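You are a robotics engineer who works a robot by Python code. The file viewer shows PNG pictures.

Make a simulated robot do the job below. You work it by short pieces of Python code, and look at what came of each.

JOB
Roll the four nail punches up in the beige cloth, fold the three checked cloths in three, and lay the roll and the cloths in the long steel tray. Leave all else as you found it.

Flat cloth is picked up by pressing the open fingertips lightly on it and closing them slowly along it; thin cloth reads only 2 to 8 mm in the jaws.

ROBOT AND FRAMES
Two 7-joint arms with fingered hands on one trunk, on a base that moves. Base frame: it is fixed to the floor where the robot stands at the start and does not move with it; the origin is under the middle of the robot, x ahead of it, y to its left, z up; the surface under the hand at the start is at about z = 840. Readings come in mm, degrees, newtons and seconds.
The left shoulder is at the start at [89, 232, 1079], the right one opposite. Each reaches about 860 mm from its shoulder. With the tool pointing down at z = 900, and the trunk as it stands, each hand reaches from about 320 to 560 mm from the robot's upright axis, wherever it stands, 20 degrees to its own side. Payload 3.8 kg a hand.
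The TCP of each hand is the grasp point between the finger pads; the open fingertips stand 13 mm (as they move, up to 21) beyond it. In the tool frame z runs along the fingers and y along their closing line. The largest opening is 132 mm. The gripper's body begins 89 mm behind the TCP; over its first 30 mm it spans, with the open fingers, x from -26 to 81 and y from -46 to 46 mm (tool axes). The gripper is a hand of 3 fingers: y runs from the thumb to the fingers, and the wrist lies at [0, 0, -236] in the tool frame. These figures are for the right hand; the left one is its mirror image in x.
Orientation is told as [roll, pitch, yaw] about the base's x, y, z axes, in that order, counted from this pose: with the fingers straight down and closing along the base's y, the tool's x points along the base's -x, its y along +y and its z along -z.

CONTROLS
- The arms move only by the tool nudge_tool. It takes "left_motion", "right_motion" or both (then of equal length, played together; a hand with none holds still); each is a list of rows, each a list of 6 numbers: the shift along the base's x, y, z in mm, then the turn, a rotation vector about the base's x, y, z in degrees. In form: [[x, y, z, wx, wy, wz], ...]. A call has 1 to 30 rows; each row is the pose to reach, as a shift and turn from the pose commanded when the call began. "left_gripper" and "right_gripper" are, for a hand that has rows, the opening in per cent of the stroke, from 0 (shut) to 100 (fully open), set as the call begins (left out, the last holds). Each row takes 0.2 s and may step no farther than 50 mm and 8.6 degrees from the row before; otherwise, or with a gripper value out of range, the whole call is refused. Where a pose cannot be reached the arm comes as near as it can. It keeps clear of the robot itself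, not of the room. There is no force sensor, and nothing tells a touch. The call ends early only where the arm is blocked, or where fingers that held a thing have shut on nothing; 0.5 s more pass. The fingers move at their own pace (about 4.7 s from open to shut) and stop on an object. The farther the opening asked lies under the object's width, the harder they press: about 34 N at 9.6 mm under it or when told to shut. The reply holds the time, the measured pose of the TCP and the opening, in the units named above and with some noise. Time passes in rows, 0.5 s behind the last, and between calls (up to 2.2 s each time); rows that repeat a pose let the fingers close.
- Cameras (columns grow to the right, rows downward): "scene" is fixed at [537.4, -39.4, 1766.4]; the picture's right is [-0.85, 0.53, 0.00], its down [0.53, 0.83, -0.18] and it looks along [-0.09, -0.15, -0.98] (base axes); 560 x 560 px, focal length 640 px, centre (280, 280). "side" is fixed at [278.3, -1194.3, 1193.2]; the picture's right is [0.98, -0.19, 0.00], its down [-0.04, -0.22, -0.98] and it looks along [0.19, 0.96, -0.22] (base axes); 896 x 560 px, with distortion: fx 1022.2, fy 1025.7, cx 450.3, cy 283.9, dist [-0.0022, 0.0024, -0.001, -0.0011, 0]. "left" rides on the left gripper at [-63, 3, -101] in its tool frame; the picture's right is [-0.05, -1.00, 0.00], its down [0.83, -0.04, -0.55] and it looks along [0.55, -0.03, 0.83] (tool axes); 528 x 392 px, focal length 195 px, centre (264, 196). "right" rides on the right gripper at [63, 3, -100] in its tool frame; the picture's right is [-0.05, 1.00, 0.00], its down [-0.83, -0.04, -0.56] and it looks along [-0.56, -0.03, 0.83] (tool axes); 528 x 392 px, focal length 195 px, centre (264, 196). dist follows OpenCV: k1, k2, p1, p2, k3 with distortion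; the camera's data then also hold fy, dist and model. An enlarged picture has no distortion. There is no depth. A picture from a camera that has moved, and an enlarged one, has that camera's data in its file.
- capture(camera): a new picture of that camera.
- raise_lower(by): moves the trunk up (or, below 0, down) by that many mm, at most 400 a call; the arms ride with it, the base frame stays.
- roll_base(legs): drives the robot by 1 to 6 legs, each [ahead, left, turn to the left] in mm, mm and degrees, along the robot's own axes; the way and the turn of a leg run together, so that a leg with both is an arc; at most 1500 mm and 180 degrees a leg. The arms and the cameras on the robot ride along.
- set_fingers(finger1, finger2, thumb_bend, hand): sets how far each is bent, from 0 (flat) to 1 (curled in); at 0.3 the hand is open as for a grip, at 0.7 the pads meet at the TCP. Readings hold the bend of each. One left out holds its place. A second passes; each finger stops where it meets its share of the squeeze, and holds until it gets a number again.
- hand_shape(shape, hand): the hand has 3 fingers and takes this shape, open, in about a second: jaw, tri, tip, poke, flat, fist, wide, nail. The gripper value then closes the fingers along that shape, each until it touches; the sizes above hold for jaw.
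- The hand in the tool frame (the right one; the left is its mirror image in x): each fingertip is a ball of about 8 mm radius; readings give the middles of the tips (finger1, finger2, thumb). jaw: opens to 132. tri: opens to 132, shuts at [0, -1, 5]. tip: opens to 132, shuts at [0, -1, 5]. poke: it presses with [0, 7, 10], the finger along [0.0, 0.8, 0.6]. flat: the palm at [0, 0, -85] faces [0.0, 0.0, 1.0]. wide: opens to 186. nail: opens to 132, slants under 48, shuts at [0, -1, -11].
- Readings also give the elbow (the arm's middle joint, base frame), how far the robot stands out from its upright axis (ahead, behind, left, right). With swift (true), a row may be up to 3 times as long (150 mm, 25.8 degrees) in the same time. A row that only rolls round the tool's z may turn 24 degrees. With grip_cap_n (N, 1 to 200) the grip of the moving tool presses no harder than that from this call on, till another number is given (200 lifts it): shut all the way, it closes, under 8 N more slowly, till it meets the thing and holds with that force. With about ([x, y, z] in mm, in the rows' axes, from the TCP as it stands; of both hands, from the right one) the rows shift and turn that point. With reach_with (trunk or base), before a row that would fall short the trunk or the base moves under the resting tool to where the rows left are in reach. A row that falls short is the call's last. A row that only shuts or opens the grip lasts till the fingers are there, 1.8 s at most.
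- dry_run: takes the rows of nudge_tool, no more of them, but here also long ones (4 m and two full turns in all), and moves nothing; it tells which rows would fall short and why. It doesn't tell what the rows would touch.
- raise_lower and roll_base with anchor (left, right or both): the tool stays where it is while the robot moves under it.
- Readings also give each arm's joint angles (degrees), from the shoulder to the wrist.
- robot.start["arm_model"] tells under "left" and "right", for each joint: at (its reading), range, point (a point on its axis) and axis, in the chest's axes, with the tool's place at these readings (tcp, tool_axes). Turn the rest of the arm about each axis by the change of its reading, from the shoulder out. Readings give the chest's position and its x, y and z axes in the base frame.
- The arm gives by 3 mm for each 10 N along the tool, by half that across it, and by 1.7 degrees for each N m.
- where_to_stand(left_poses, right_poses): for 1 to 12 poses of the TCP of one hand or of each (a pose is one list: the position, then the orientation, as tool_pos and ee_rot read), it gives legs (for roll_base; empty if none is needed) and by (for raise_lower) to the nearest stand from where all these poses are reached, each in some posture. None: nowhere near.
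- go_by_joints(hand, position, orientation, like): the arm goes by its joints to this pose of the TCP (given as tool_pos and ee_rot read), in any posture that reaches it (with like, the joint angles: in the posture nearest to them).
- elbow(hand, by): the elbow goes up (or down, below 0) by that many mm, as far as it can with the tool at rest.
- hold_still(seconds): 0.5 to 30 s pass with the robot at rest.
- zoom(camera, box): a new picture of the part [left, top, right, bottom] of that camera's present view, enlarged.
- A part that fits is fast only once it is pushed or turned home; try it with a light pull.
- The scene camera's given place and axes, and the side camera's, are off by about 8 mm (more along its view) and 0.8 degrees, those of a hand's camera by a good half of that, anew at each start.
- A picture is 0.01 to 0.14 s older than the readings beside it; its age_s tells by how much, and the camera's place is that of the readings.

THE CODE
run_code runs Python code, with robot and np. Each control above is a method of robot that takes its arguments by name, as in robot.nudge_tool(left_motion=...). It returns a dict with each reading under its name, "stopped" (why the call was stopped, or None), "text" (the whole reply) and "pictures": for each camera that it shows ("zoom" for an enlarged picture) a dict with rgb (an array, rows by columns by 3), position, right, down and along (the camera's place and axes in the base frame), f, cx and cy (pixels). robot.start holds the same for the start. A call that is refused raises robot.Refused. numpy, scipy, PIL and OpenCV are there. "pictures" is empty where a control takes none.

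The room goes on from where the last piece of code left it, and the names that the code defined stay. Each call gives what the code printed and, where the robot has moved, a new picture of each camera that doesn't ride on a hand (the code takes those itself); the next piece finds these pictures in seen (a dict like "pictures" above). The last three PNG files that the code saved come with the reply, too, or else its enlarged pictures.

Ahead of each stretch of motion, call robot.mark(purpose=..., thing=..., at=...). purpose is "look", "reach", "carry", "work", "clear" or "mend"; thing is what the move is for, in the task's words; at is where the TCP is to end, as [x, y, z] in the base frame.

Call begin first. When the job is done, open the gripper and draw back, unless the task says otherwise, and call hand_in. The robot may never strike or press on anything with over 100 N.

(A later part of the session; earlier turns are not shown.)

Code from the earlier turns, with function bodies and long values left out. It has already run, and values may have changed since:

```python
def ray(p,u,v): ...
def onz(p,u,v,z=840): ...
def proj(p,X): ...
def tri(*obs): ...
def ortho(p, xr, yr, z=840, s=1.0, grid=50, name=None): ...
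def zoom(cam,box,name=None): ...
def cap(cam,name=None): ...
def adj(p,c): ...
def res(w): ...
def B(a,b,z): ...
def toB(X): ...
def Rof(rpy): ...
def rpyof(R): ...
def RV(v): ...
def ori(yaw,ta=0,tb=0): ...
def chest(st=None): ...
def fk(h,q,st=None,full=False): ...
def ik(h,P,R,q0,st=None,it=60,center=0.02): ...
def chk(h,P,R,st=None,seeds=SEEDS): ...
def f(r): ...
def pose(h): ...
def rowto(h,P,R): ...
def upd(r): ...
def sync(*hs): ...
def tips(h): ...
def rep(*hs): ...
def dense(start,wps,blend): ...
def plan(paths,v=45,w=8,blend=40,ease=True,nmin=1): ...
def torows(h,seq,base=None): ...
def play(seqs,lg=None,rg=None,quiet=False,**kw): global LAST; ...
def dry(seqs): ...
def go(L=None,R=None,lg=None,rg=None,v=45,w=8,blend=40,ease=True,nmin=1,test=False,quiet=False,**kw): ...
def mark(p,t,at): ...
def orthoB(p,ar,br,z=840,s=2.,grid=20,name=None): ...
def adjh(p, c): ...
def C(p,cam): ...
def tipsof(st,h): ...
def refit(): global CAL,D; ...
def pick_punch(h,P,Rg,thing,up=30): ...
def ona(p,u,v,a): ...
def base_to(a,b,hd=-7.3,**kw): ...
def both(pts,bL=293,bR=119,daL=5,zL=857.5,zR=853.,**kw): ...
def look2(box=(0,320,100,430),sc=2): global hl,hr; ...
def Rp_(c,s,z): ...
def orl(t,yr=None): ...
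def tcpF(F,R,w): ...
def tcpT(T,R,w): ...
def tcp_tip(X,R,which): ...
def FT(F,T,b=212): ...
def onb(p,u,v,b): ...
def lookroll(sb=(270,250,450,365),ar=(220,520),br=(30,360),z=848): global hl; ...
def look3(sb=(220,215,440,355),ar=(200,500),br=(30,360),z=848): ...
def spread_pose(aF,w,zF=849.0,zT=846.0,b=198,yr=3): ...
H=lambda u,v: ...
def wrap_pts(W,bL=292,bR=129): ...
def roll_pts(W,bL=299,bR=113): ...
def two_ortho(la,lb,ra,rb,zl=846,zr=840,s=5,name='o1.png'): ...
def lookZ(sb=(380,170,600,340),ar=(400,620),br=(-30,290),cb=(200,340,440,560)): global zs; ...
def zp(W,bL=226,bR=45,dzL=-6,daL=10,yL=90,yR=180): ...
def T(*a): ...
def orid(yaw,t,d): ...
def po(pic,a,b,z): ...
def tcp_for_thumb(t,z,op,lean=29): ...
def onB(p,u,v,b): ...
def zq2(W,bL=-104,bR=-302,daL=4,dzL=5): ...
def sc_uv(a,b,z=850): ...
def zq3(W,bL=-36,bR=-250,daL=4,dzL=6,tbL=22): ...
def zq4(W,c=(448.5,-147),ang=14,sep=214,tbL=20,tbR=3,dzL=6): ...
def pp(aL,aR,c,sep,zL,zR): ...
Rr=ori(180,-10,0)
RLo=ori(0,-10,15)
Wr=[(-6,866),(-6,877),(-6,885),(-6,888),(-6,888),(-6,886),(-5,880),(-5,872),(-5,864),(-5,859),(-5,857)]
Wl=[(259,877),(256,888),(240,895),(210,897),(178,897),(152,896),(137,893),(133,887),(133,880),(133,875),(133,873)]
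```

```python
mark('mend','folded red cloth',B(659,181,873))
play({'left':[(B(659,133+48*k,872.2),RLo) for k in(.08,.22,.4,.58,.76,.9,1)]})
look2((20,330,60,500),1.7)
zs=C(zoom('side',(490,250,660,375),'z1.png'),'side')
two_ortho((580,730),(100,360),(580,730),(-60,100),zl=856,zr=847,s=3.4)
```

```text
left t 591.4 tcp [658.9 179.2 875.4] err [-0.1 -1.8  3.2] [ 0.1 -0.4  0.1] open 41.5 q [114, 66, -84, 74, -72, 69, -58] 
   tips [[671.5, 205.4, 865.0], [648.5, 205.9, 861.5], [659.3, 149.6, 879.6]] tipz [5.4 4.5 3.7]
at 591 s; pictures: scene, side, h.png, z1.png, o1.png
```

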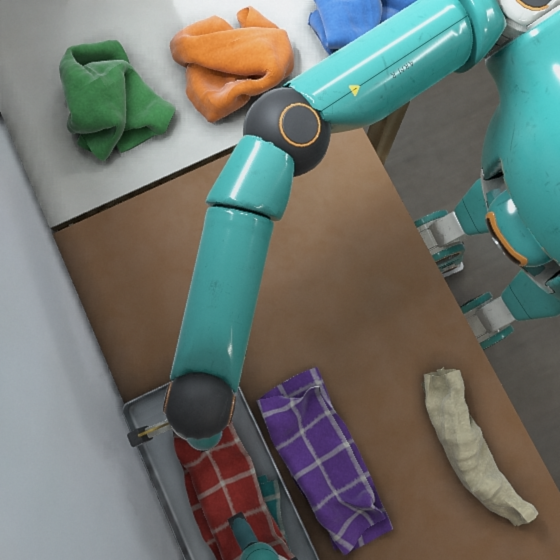

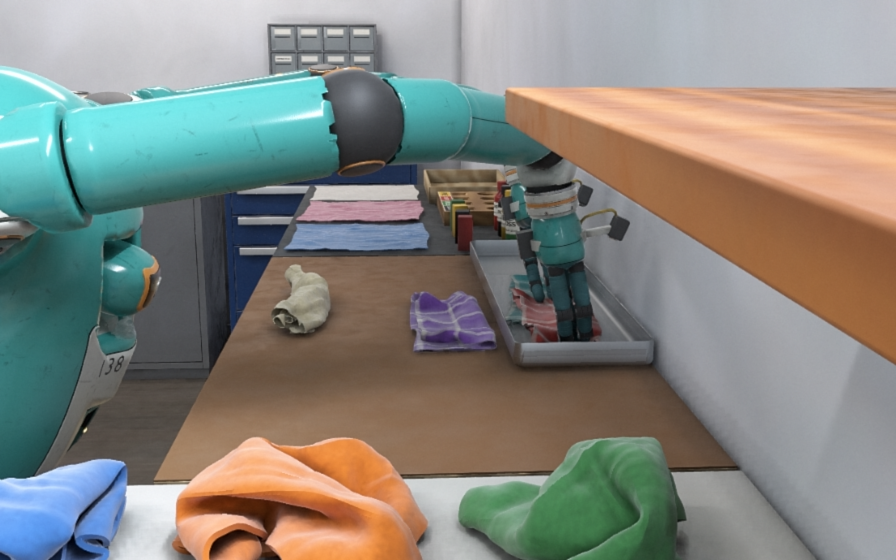

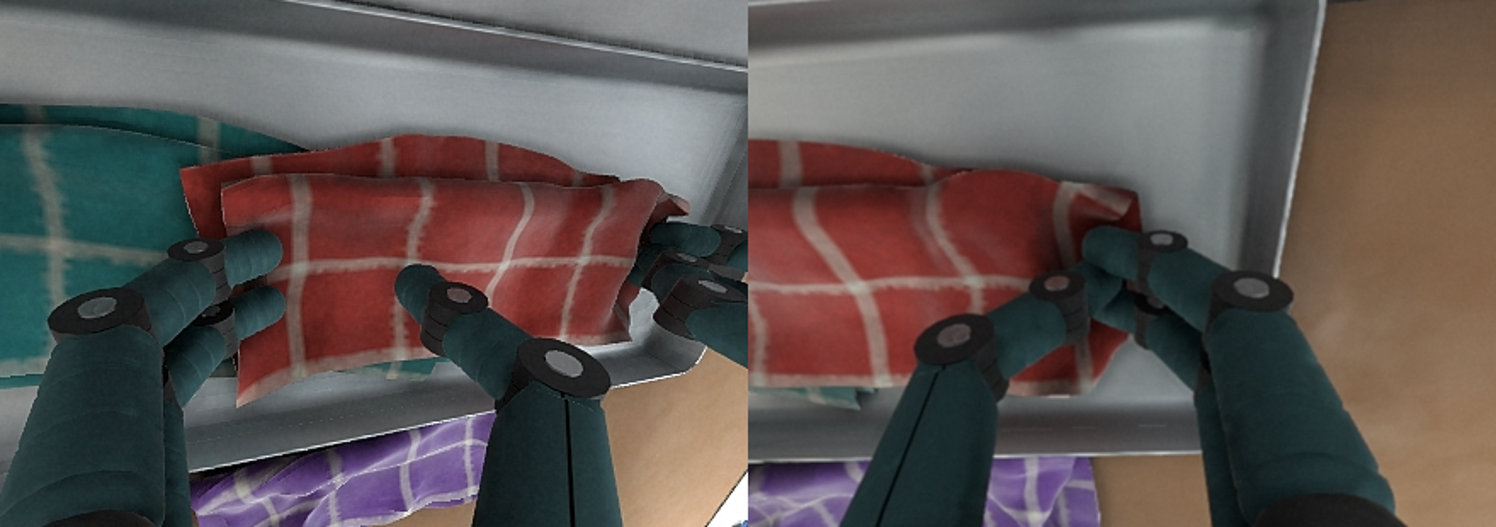

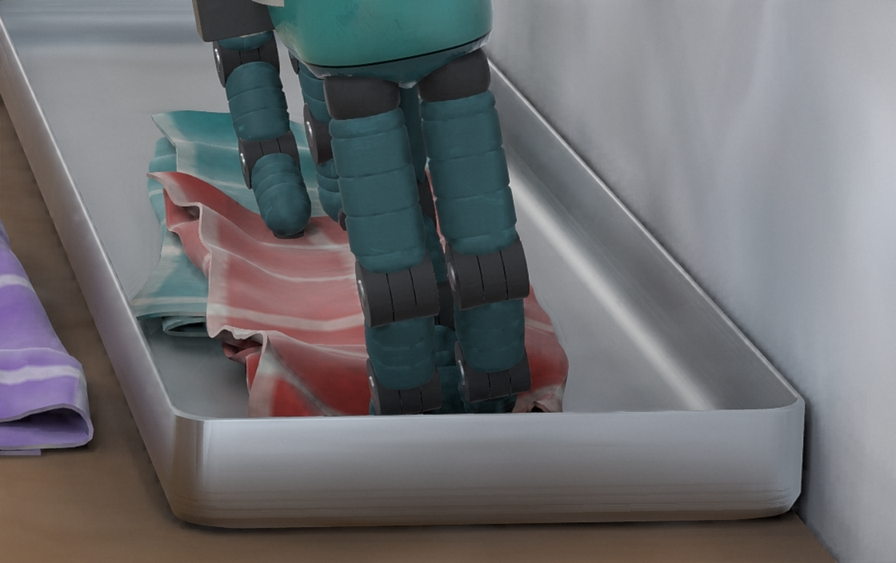

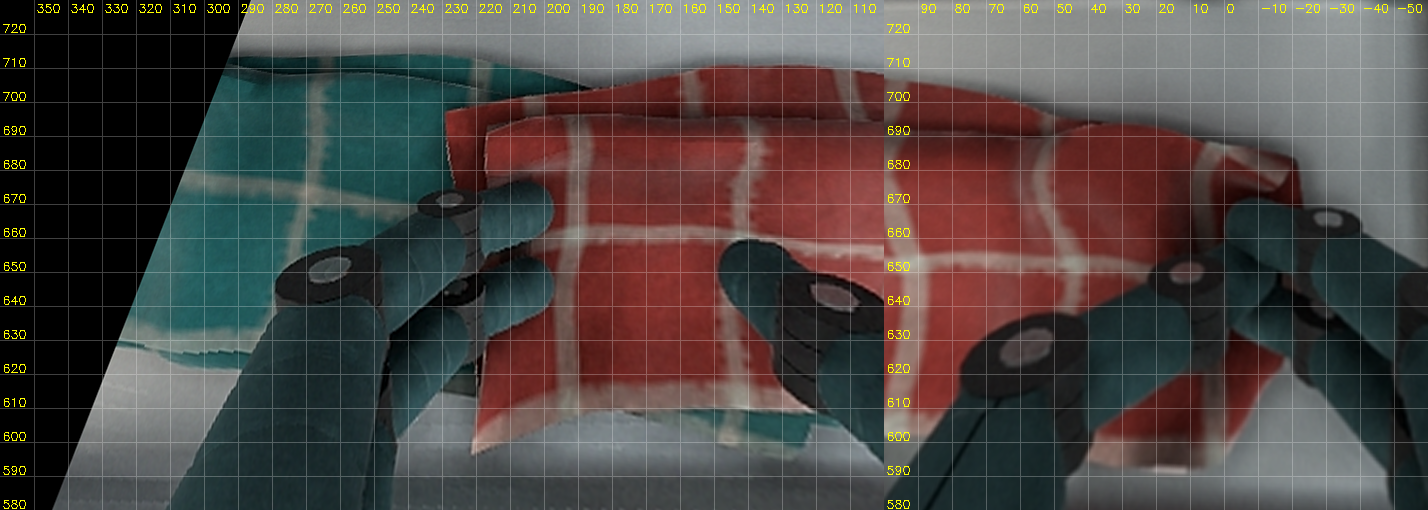

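```python
mark('carry','folded red and teal cloths',B(674,-23,855))
ks=[.08,.25,.45,.65,.82,.94,1]
s={'left':[(B(659+21*k,180-18*k,872.4+1.6*min(1,1.4*k)),ori(0,-10-10*min(1,1.4*k),15)) for k in ks],'right':[(B(654+21*k,-5-18*k,853.3+1.7*min(1,1.4*k)),ori(180,-10-10*min(1,1.4*k),8*k)) for k in ks]}
d=dry(s);print(d)
if 'short' not in d:
    play(s)
    look2((20,330,60,500),1.7)
    zs=C(zoom('side',(490,230,660,375),'z1.png'),'side')
    two_ortho((580,740),(100,360),(580,740),(-70,100),zl=856,zr=847,s=3.3)
```

```text
every row is in reach
left t 593.3 tcp [679.8 162.1 877.7] err [-0.2  0.1  3.7] [0.3 0.2 0.1] open 41.2 q [114, 67, -84, 80, -81, 59, -51] 
   tips [[693.4, 188.6, 869.5], [671.7, 188.6, 860.9], [680.3, 132.6, 881.9]] tipz [5.4 6.  3.7]
right t 593.3 tcp [674.1 -23.  857.2] err [-0.9 -0.   2.2] [ 0.  -0.3 -0.1] open 0.0 q [129, 23, -101, 55, -87, 73, -29] 
   tips [[686.8, -25.8, 857.9], [663.9, -26.7, 851.0], [674.8, -24.1, 855.6]] tipz [4.1 2.7 1.9]
at 593 s; pictures: scene, side, h.png, z1.png, o1.png
```

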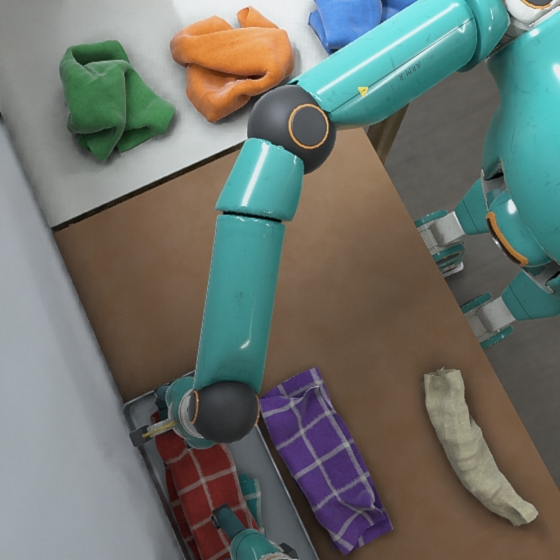

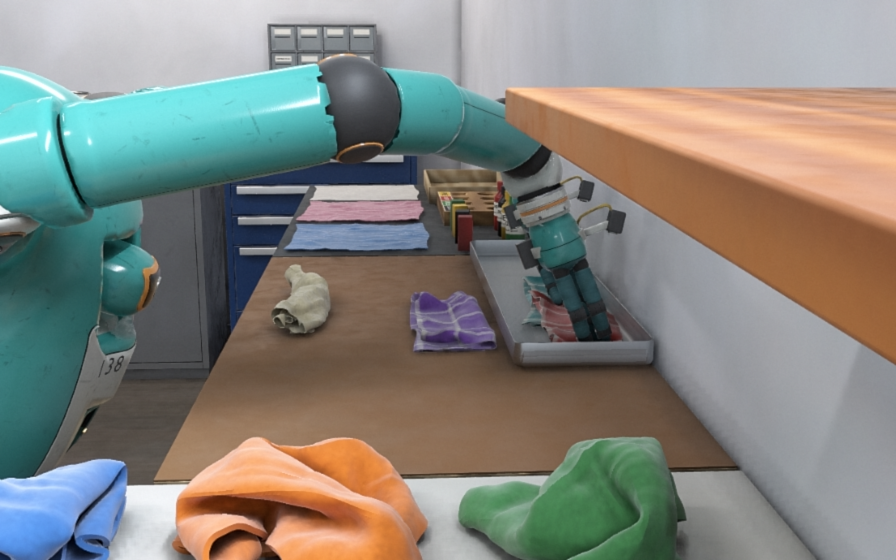

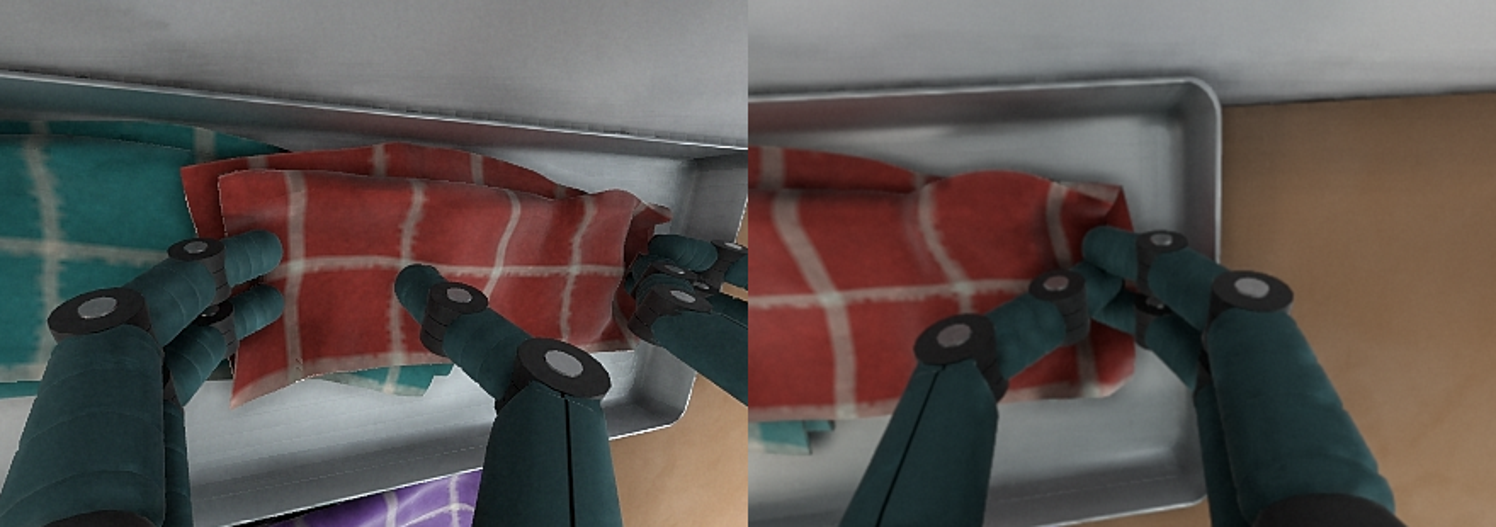

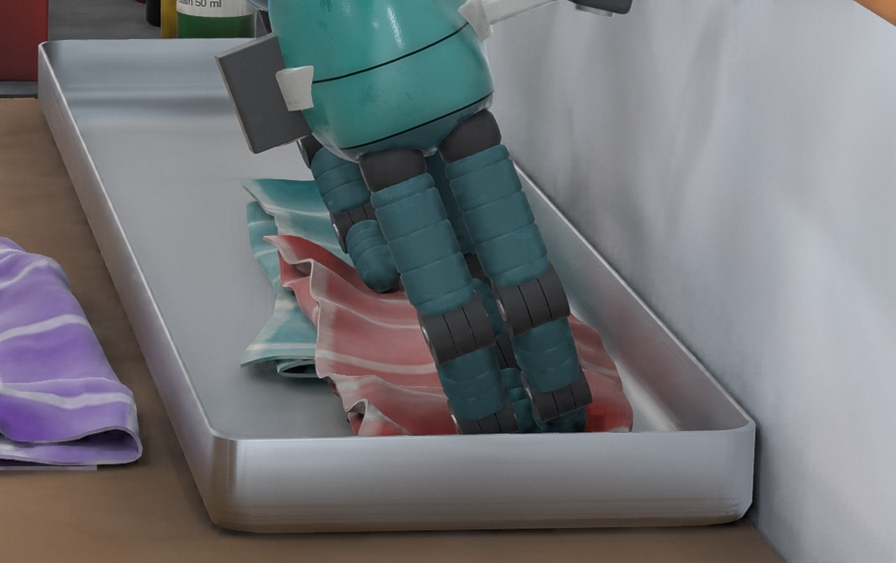

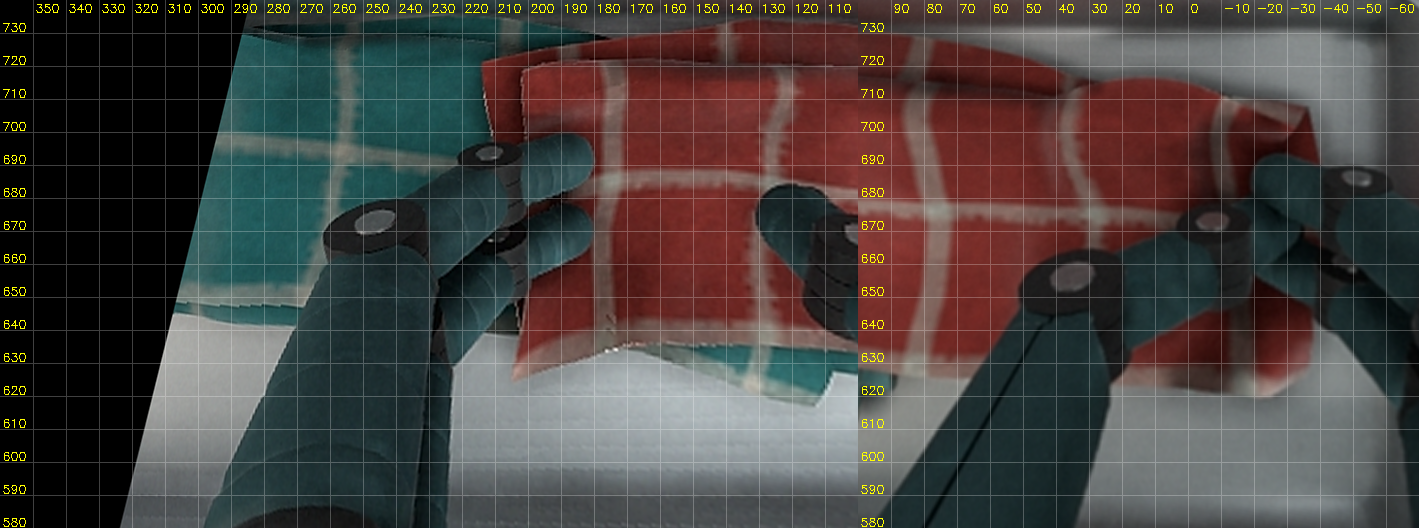

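```python
rep()
sc=cap('scene','scene.png');sd=cap('side')
z1=zoom('side',(440,210,680,390),'z1.png')
orthoB(C(sc,'scene'),(280,760),(-100,400),z=843,s=2,grid=20,name='o1.png')
```

```text
left t 593.3 tcp [679.8 162.1 877.7] err [-0.2  0.1  3.7] [0.3 0.2 0.1] open 41.2 q [114, 67, -84, 80, -81, 59, -51] 
   tips [[693.4, 188.6, 869.5], [671.7, 188.6, 860.9], [680.3, 132.6, 881.9]] tipz [5.4 6.  3.7]
right t 593.3 tcp [674.1 -23.  857.2] err [-0.9 -0.   2.2] [ 0.  -0.3 -0.1] open 0.0 q [129, 23, -101, 55, -87, 73, -29] 
   tips [[686.8, -25.8, 857.9], [663.9, -26.7, 851.0], [674.8, -24.1, 855.6]] tipz [4.1 2.7 1.9]
at 593 s; pictures: scene.png, z1.png, o1.png
```

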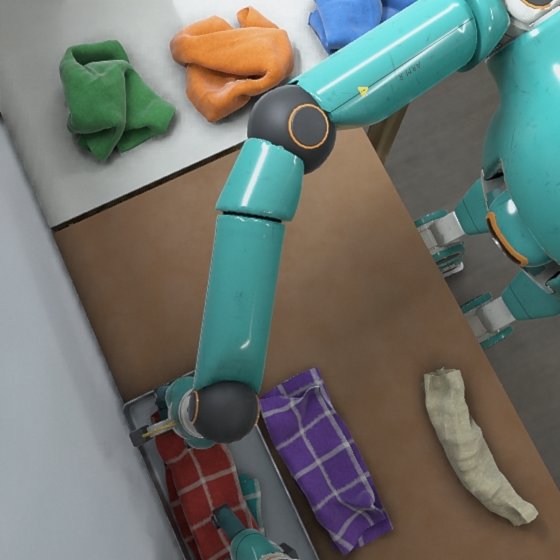

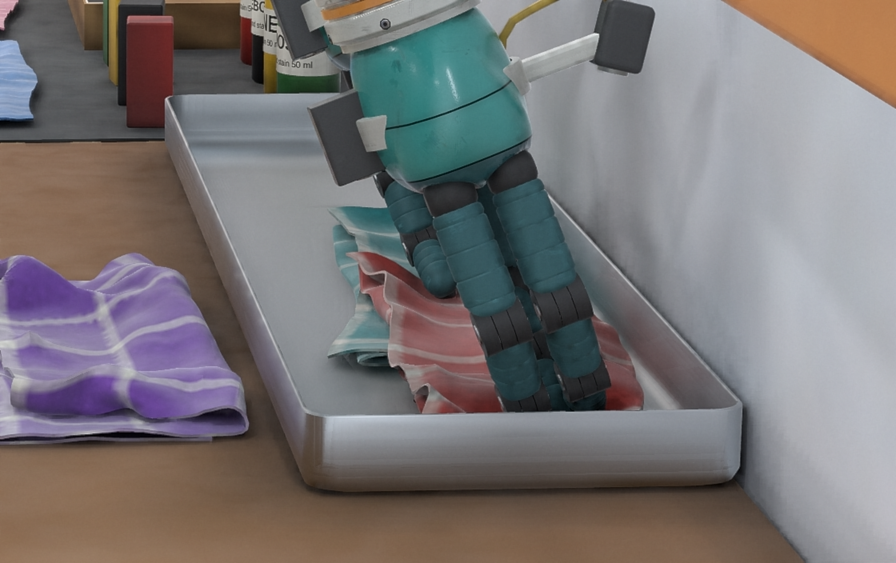

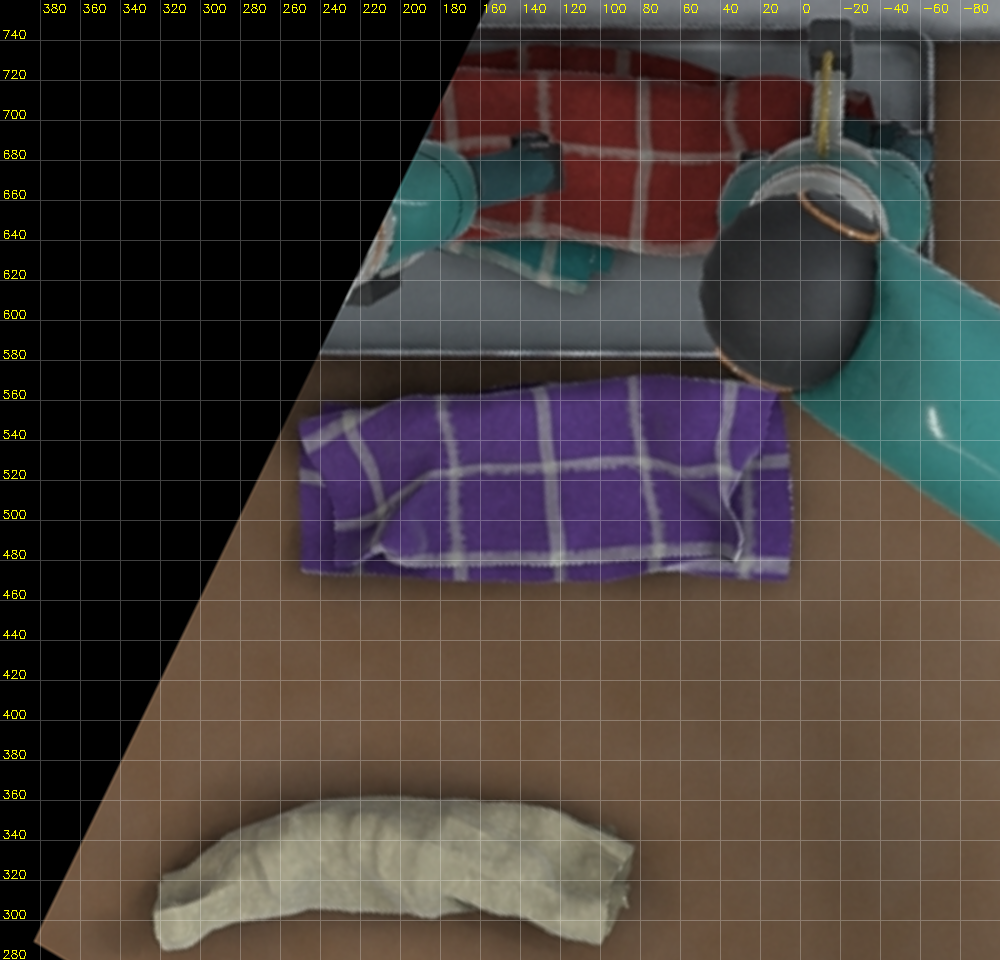

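```python
mark('clear','red checked cloth',B(665,162,915))
go(L=[(B(678,162,895),ori(0,-20,15)),(B(660,166,915),ori(0,-18,14))],R=[(B(673,-22,880),ori(180,-20,8)),(B(655,-12,905),ori(180,-18,4))],v=25,blend=15)
mark('reach','purple checked cloth',B(522,205,905))
go(L=[(B(522,205,905),ori(0,0,8))],R=[(B(518,55,898),ori(180,0,-8))],rg=41,v=40)
look2()
z1=zoom('side',(440,210,680,390),'z1.png')
sc=cap('scene');orthoB(C(sc,'scene'),(440,760),(-100,300),z=843,s=2.5,grid=20,name='o1.png')
```

```text
left t 594.6 tcp [659.6 166.2 915.9] err [-0.4  0.2  0.9] [-0.  -0.1  0.2] open 41.6 q [118, 70, -83, 84, -79, 65, -50] 
   tips [[672.9, 192.8, 907.6], [650.9, 192.0, 901.1], [660.2, 136.6, 919.7]] tipz [5.4 4.8 3.7]
right t 594.6 tcp [654.8 -12.5 905.8] err [-0.2 -0.5  0.8] [ 0.  -0.1  0.3] open 0.0 q [133, 27, -97, 60, -84, 76, -29] 
   tips [[667.8, -17.3, 905.0], [644.6, -18.0, 898.8], [655.8, -9.5, 903.4]] tipz [5.1 3.8 2.4]
left t 596.3 tcp [521.  206.1 905.5] err [-1.   1.1  0.5] [ 0.  -0.2  0.2] open 41.6 q [119, 81, -85, 102, -71, 80, -44] 
   tips [[532.2, 233.4, 896.3], [509.2, 233.4, 896.8], [521.6, 176.3, 906.0]] tipz [5.4 4.8 3.7]
right t 596.3 tcp [517.8  54.4 898.2] err [-0.2 -0.6  0.2] [-0.1 -0.1  0.2] open 42.0 q [131, 30, -88, 77, -71, 76, -18] 
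   tips [[530.0, 27.0, 890.0], [505.6, 27.0, 888.9], [518.0, 84.5, 898.8]] tipz [4.4 5.4 3.5]
at 596 s; pictures: scene, side, h.png, z1.png, o1.png
```

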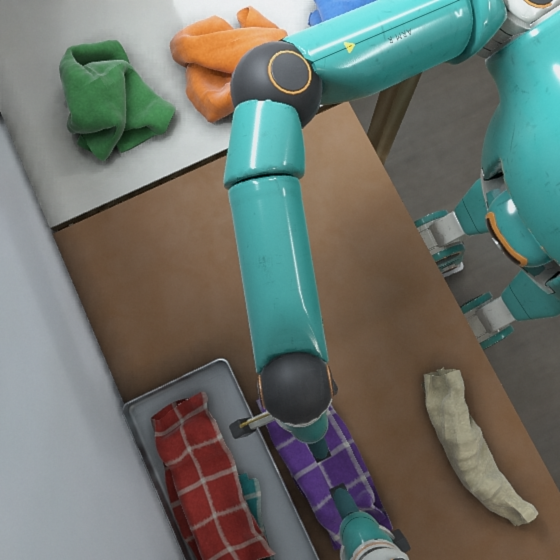

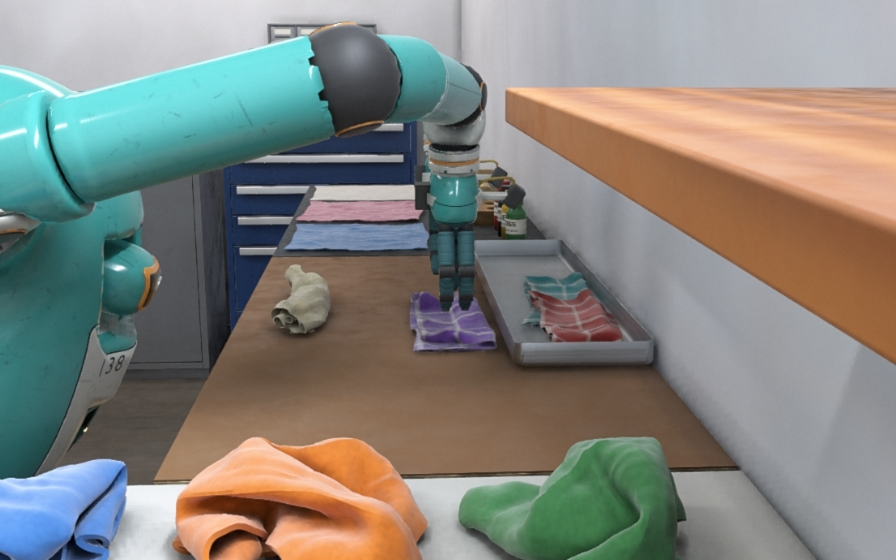

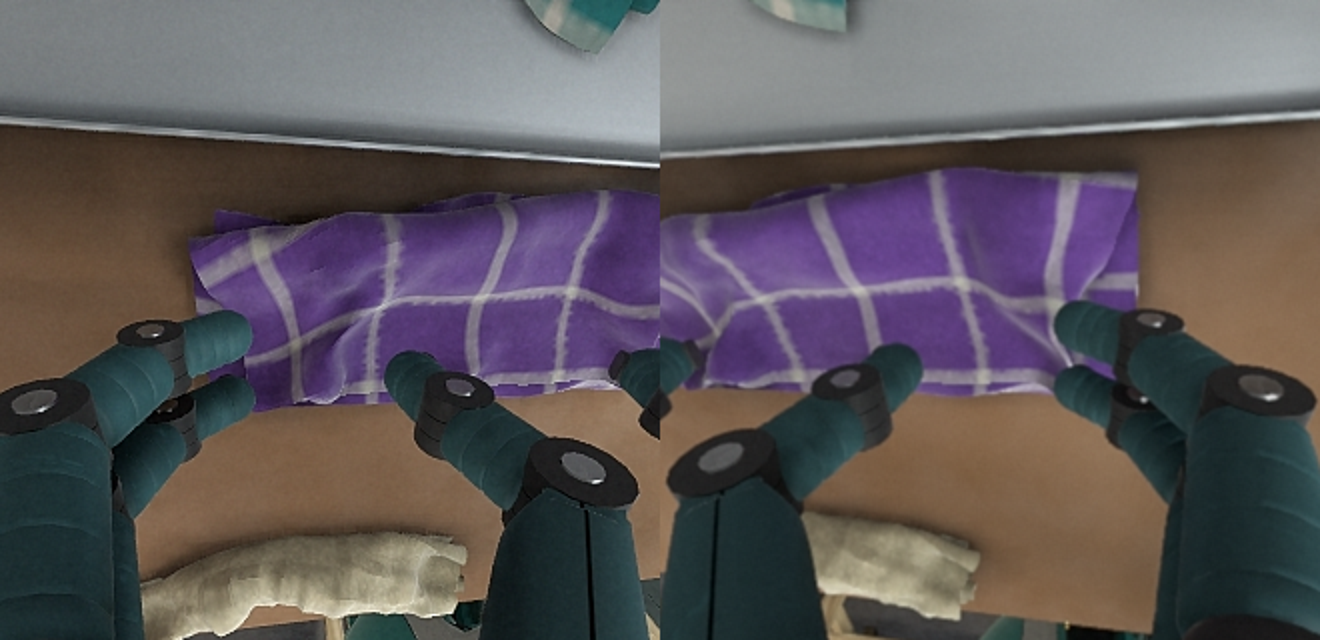

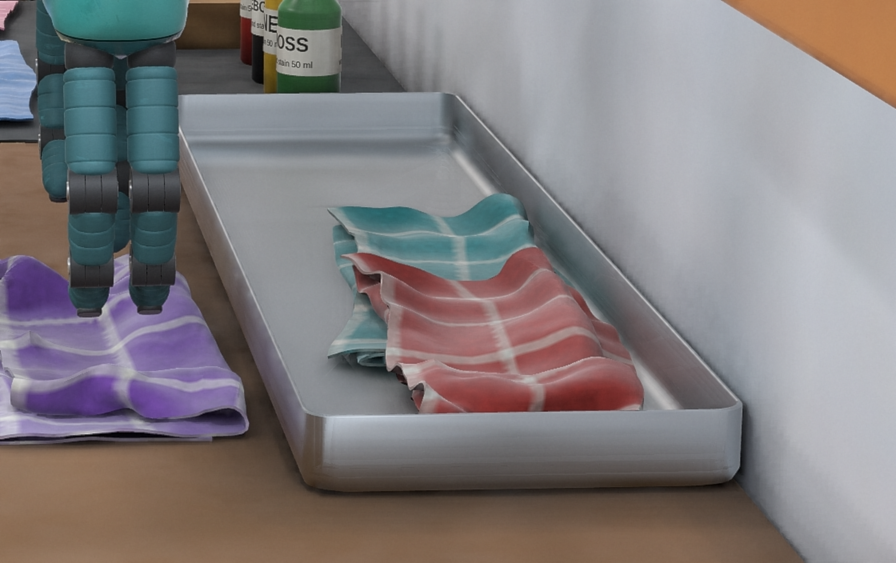

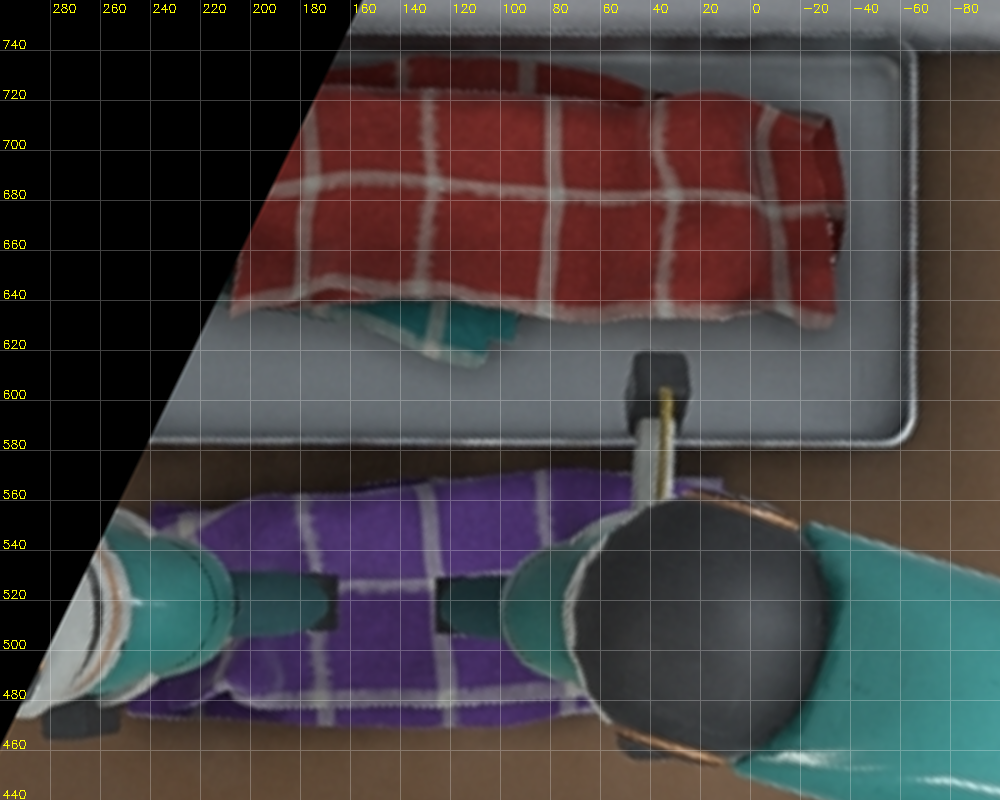

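```python
two_ortho((450,590),(150,270),(450,590),(-15,105),zl=853,zr=846,s=5.5)
z1=zoom('side',(395,270,515,365),'z1.png')
```

```text
at 596 s; pictures: o1.png, z1.png
```

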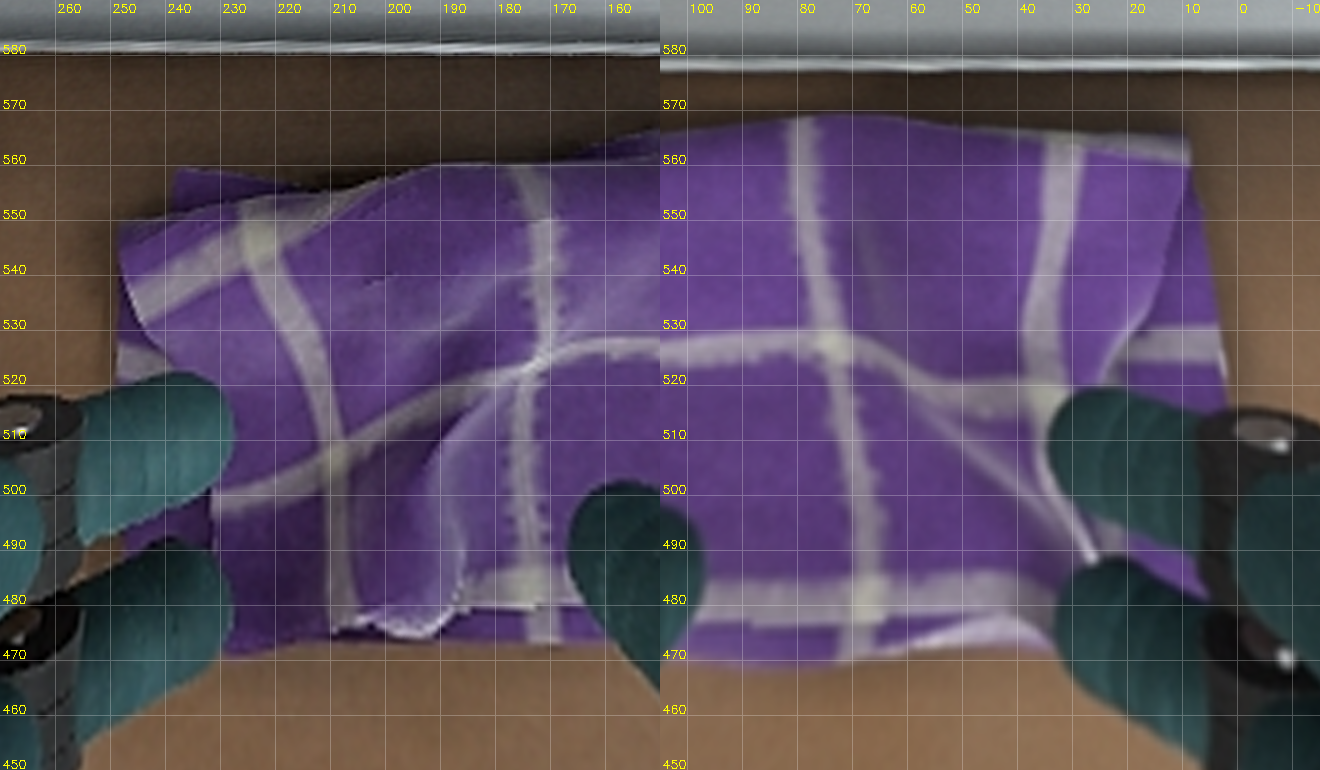

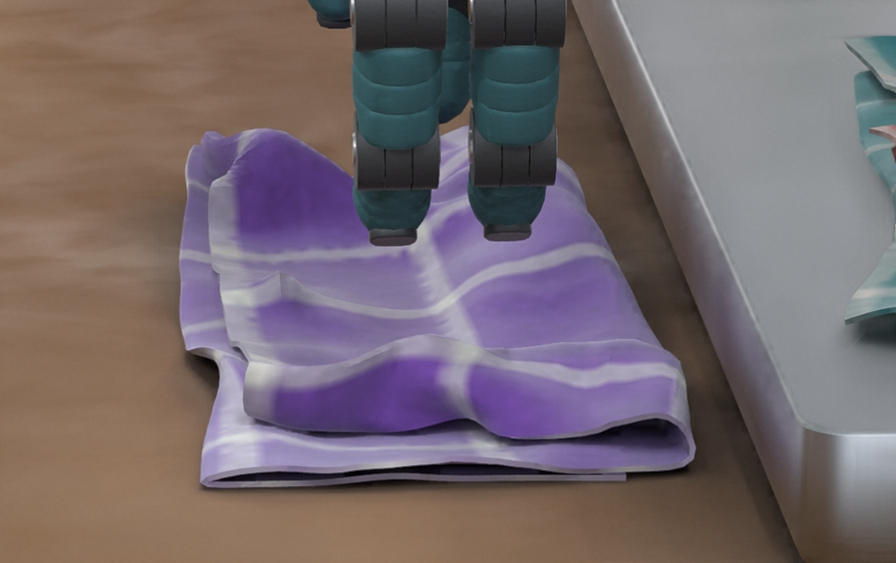

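```python
mark('reach','purple checked cloth',B(519,206,858))
go(L=[(B(519.5,205.5,878),ori(0)),(B(519.5,205.5,858),ori(0))],R=[(B(519,45,871),ori(180)),(B(519,46.5,850),ori(180))],v=16,w=4,blend=10)
look2()
z1=zoom('side',(395,270,515,365),'z1.png')
```

```text
left t 598.0 tcp [519.3 205.5 860.2] err [-0.2  0.   2.2] [ 0.  -0.2 -0. ] open 41.9 q [120, 77, -91, 104, -79, 79, -39] 
   tips [[530.5, 233.8, 854.8], [507.5, 233.8, 855.4], [519.8, 175.9, 856.5]] tipz [5.4 4.8 3.7]
right t 598.0 tcp [519.2  46.  853.4] err [ 0.2 -0.5  3.4] [ 0.1 -0.1  0.2] open 42.1 q [130, 25, -93, 73, -72, 78, -18] 
   tips [[531.4, 17.8, 849.0], [507.7, 17.2, 848.9], [519.4, 75.9, 850.0]] tipz [4.4 4.4 3.5]
at 598 s; pictures: scene, side, h.png, z1.png
```

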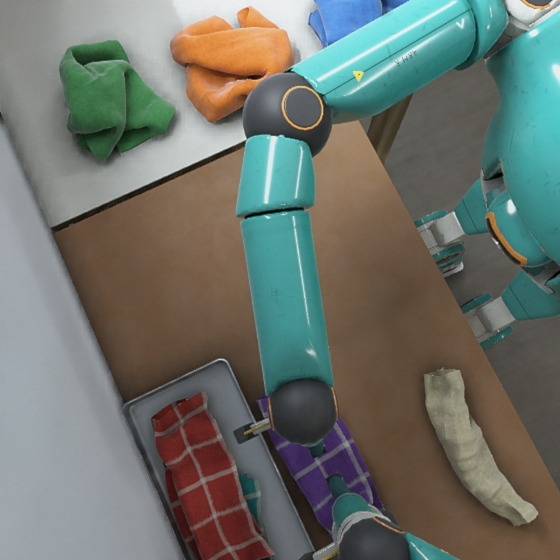

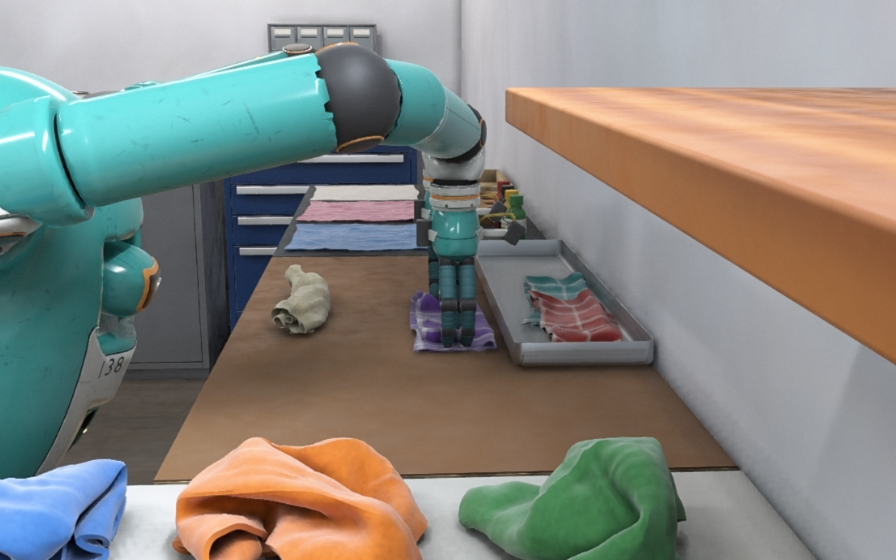

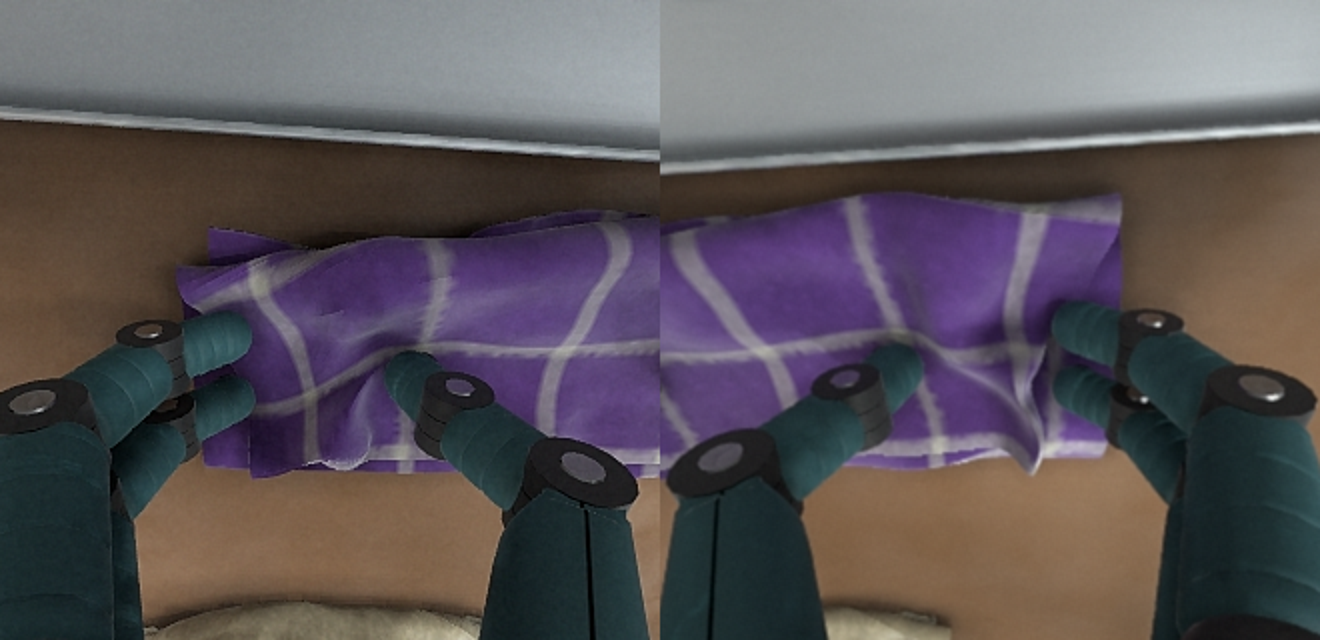

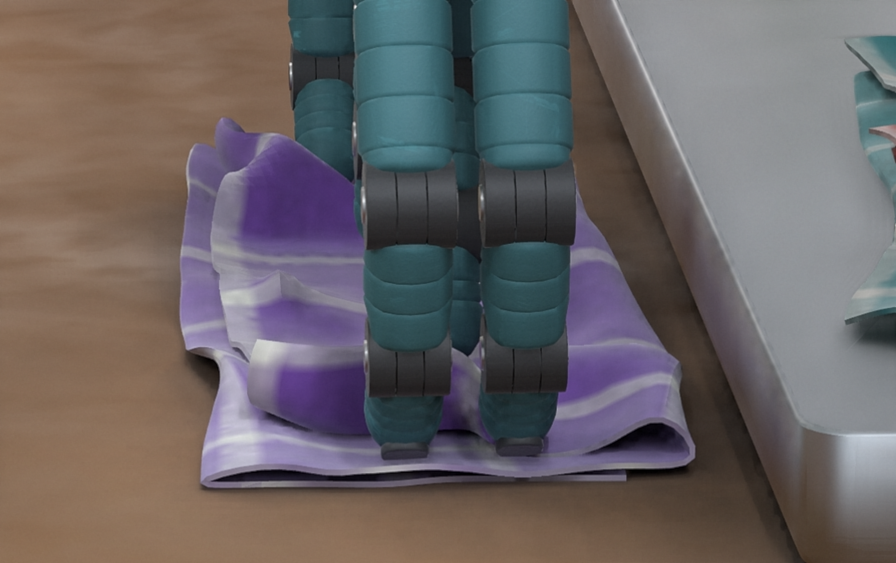

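```python
mark('work','purple checked cloth',B(519.5,190,858))
ks=[.2,.36,.52,.68,.84,1,1,1]
s={'left':[(B(519.5,205.5-15.5*k,857.5),ori(0)) for k in ks],'right':[(B(519,46.5+15.5*k,850),ori(180)) for k in ks]}
print(dry(s))
play(s,lg=0,rg=0,grip_cap_n=22)
look2()
z1=zoom('side',(395,270,515,365),'z1.png')
```

```text
every row is in reach
left t 600.1 tcp [519.  190.  861.1] err [-0.5 -0.   3.6] [-0.1 -0.3 -0. ] open 0.0 q [120, 75, -91, 104, -79, 79, -36] 
   tips [[531.7, 201.9, 855.4], [507.0, 198.2, 854.6], [519.3, 177.8, 855.6]] tipz [5.7 6.4 5.5]
right t 600.1 tcp [518.8  61.5 853.8] err [-0.2 -0.5  3.8] [ 0.  -0.3  0.1] open 0.0 q [130, 22, -93, 70, -72, 78, -18] 
   tips [[530.9, 52.4, 847.7], [507.0, 54.8, 845.5], [518.7, 72.9, 848.2]] tipz [6.2 8.2 5.6]
at 601 s; pictures: scene, side, h.png, z1.png
```

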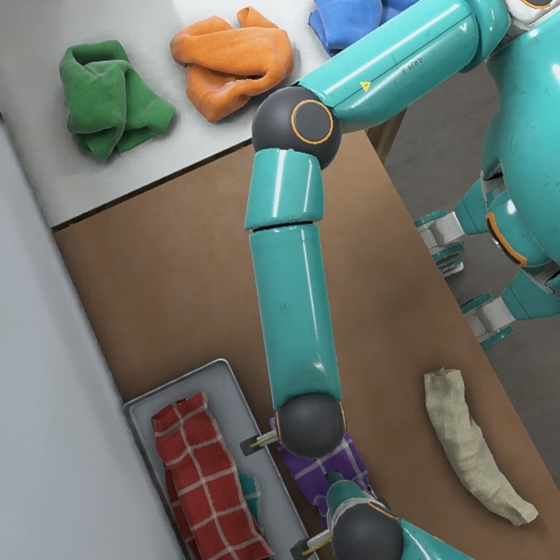

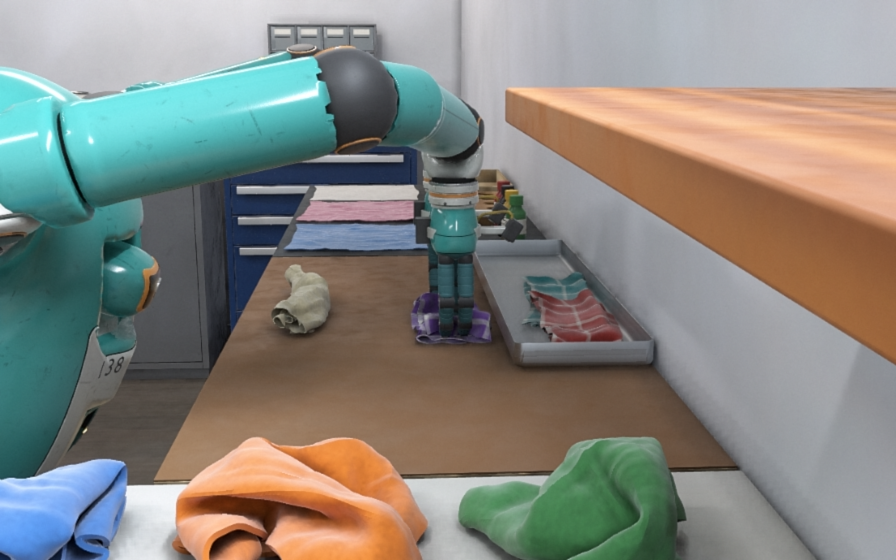

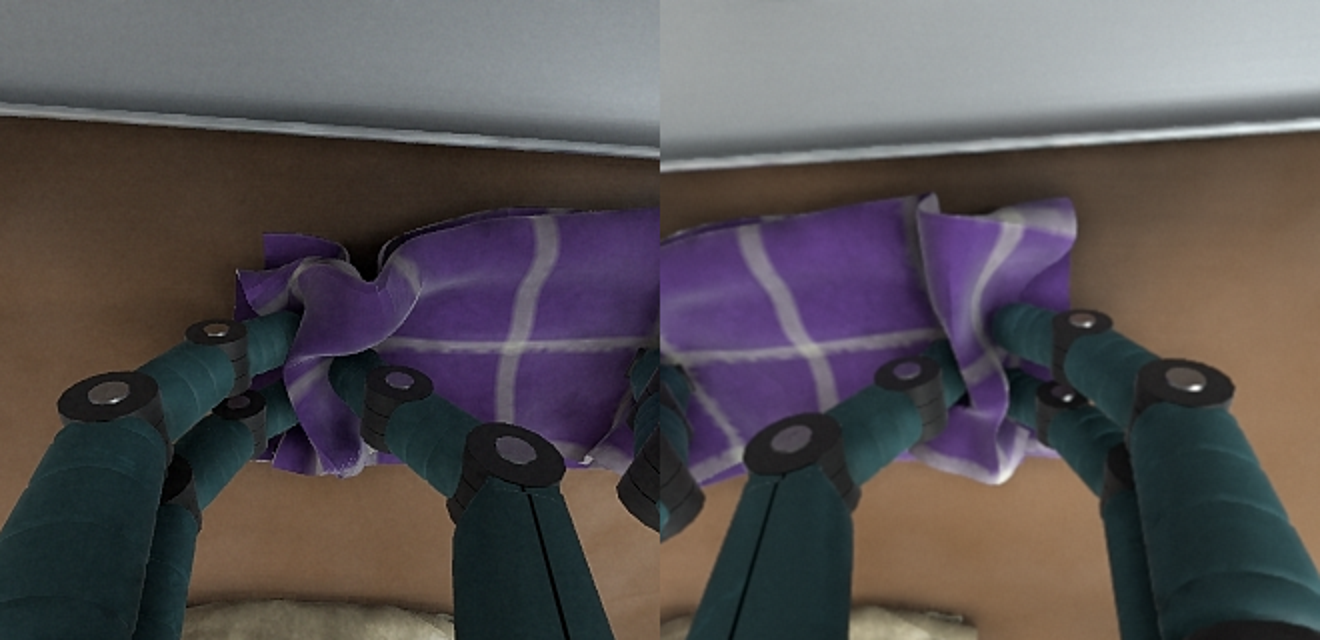

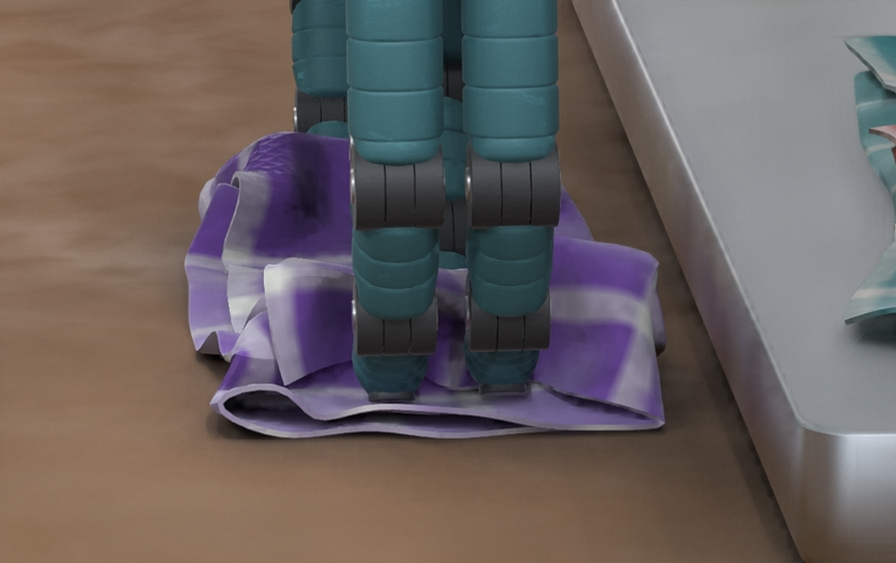

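```python
mark('carry','purple checked cloth',B(528,192,930))
go(L=[(B(519.5,190,885),ori(0)),(B(528,192,930),ori(0,-3,2))],R=[(B(519,62,878),ori(180)),(B(527,66,924),ori(180,-3,-2))],v=12,w=4,blend=15)
look2()
z1=zoom('side',(395,240,555,365),'z1.png')
```

```text
left t 602.9 tcp [527.5 192.3 930.4] err [-0.5  0.3  0.4] [0.1 0.1 0.2] open 0.0 q [125, 78, -86, 103, -75, 85, -38] 
   tips [[540.4, 200.0, 925.7], [516.6, 197.4, 923.7], [527.7, 181.6, 925.5]] tipz [5.1 6.  5.3]
right t 602.9 tcp [526.5  65.6 924.8] err [-0.5 -0.4  0.8] [-0.2  0.1  0.1] open 0.0 q [136, 24, -90, 69, -70, 82, -18] 
   tips [[538.6, 61.3, 920.3], [514.6, 61.9, 918.2], [526.6, 76.7, 920.2]] tipz [5.  5.9 4.9]
at 603 s; pictures: scene, side, h.png, z1.png
```

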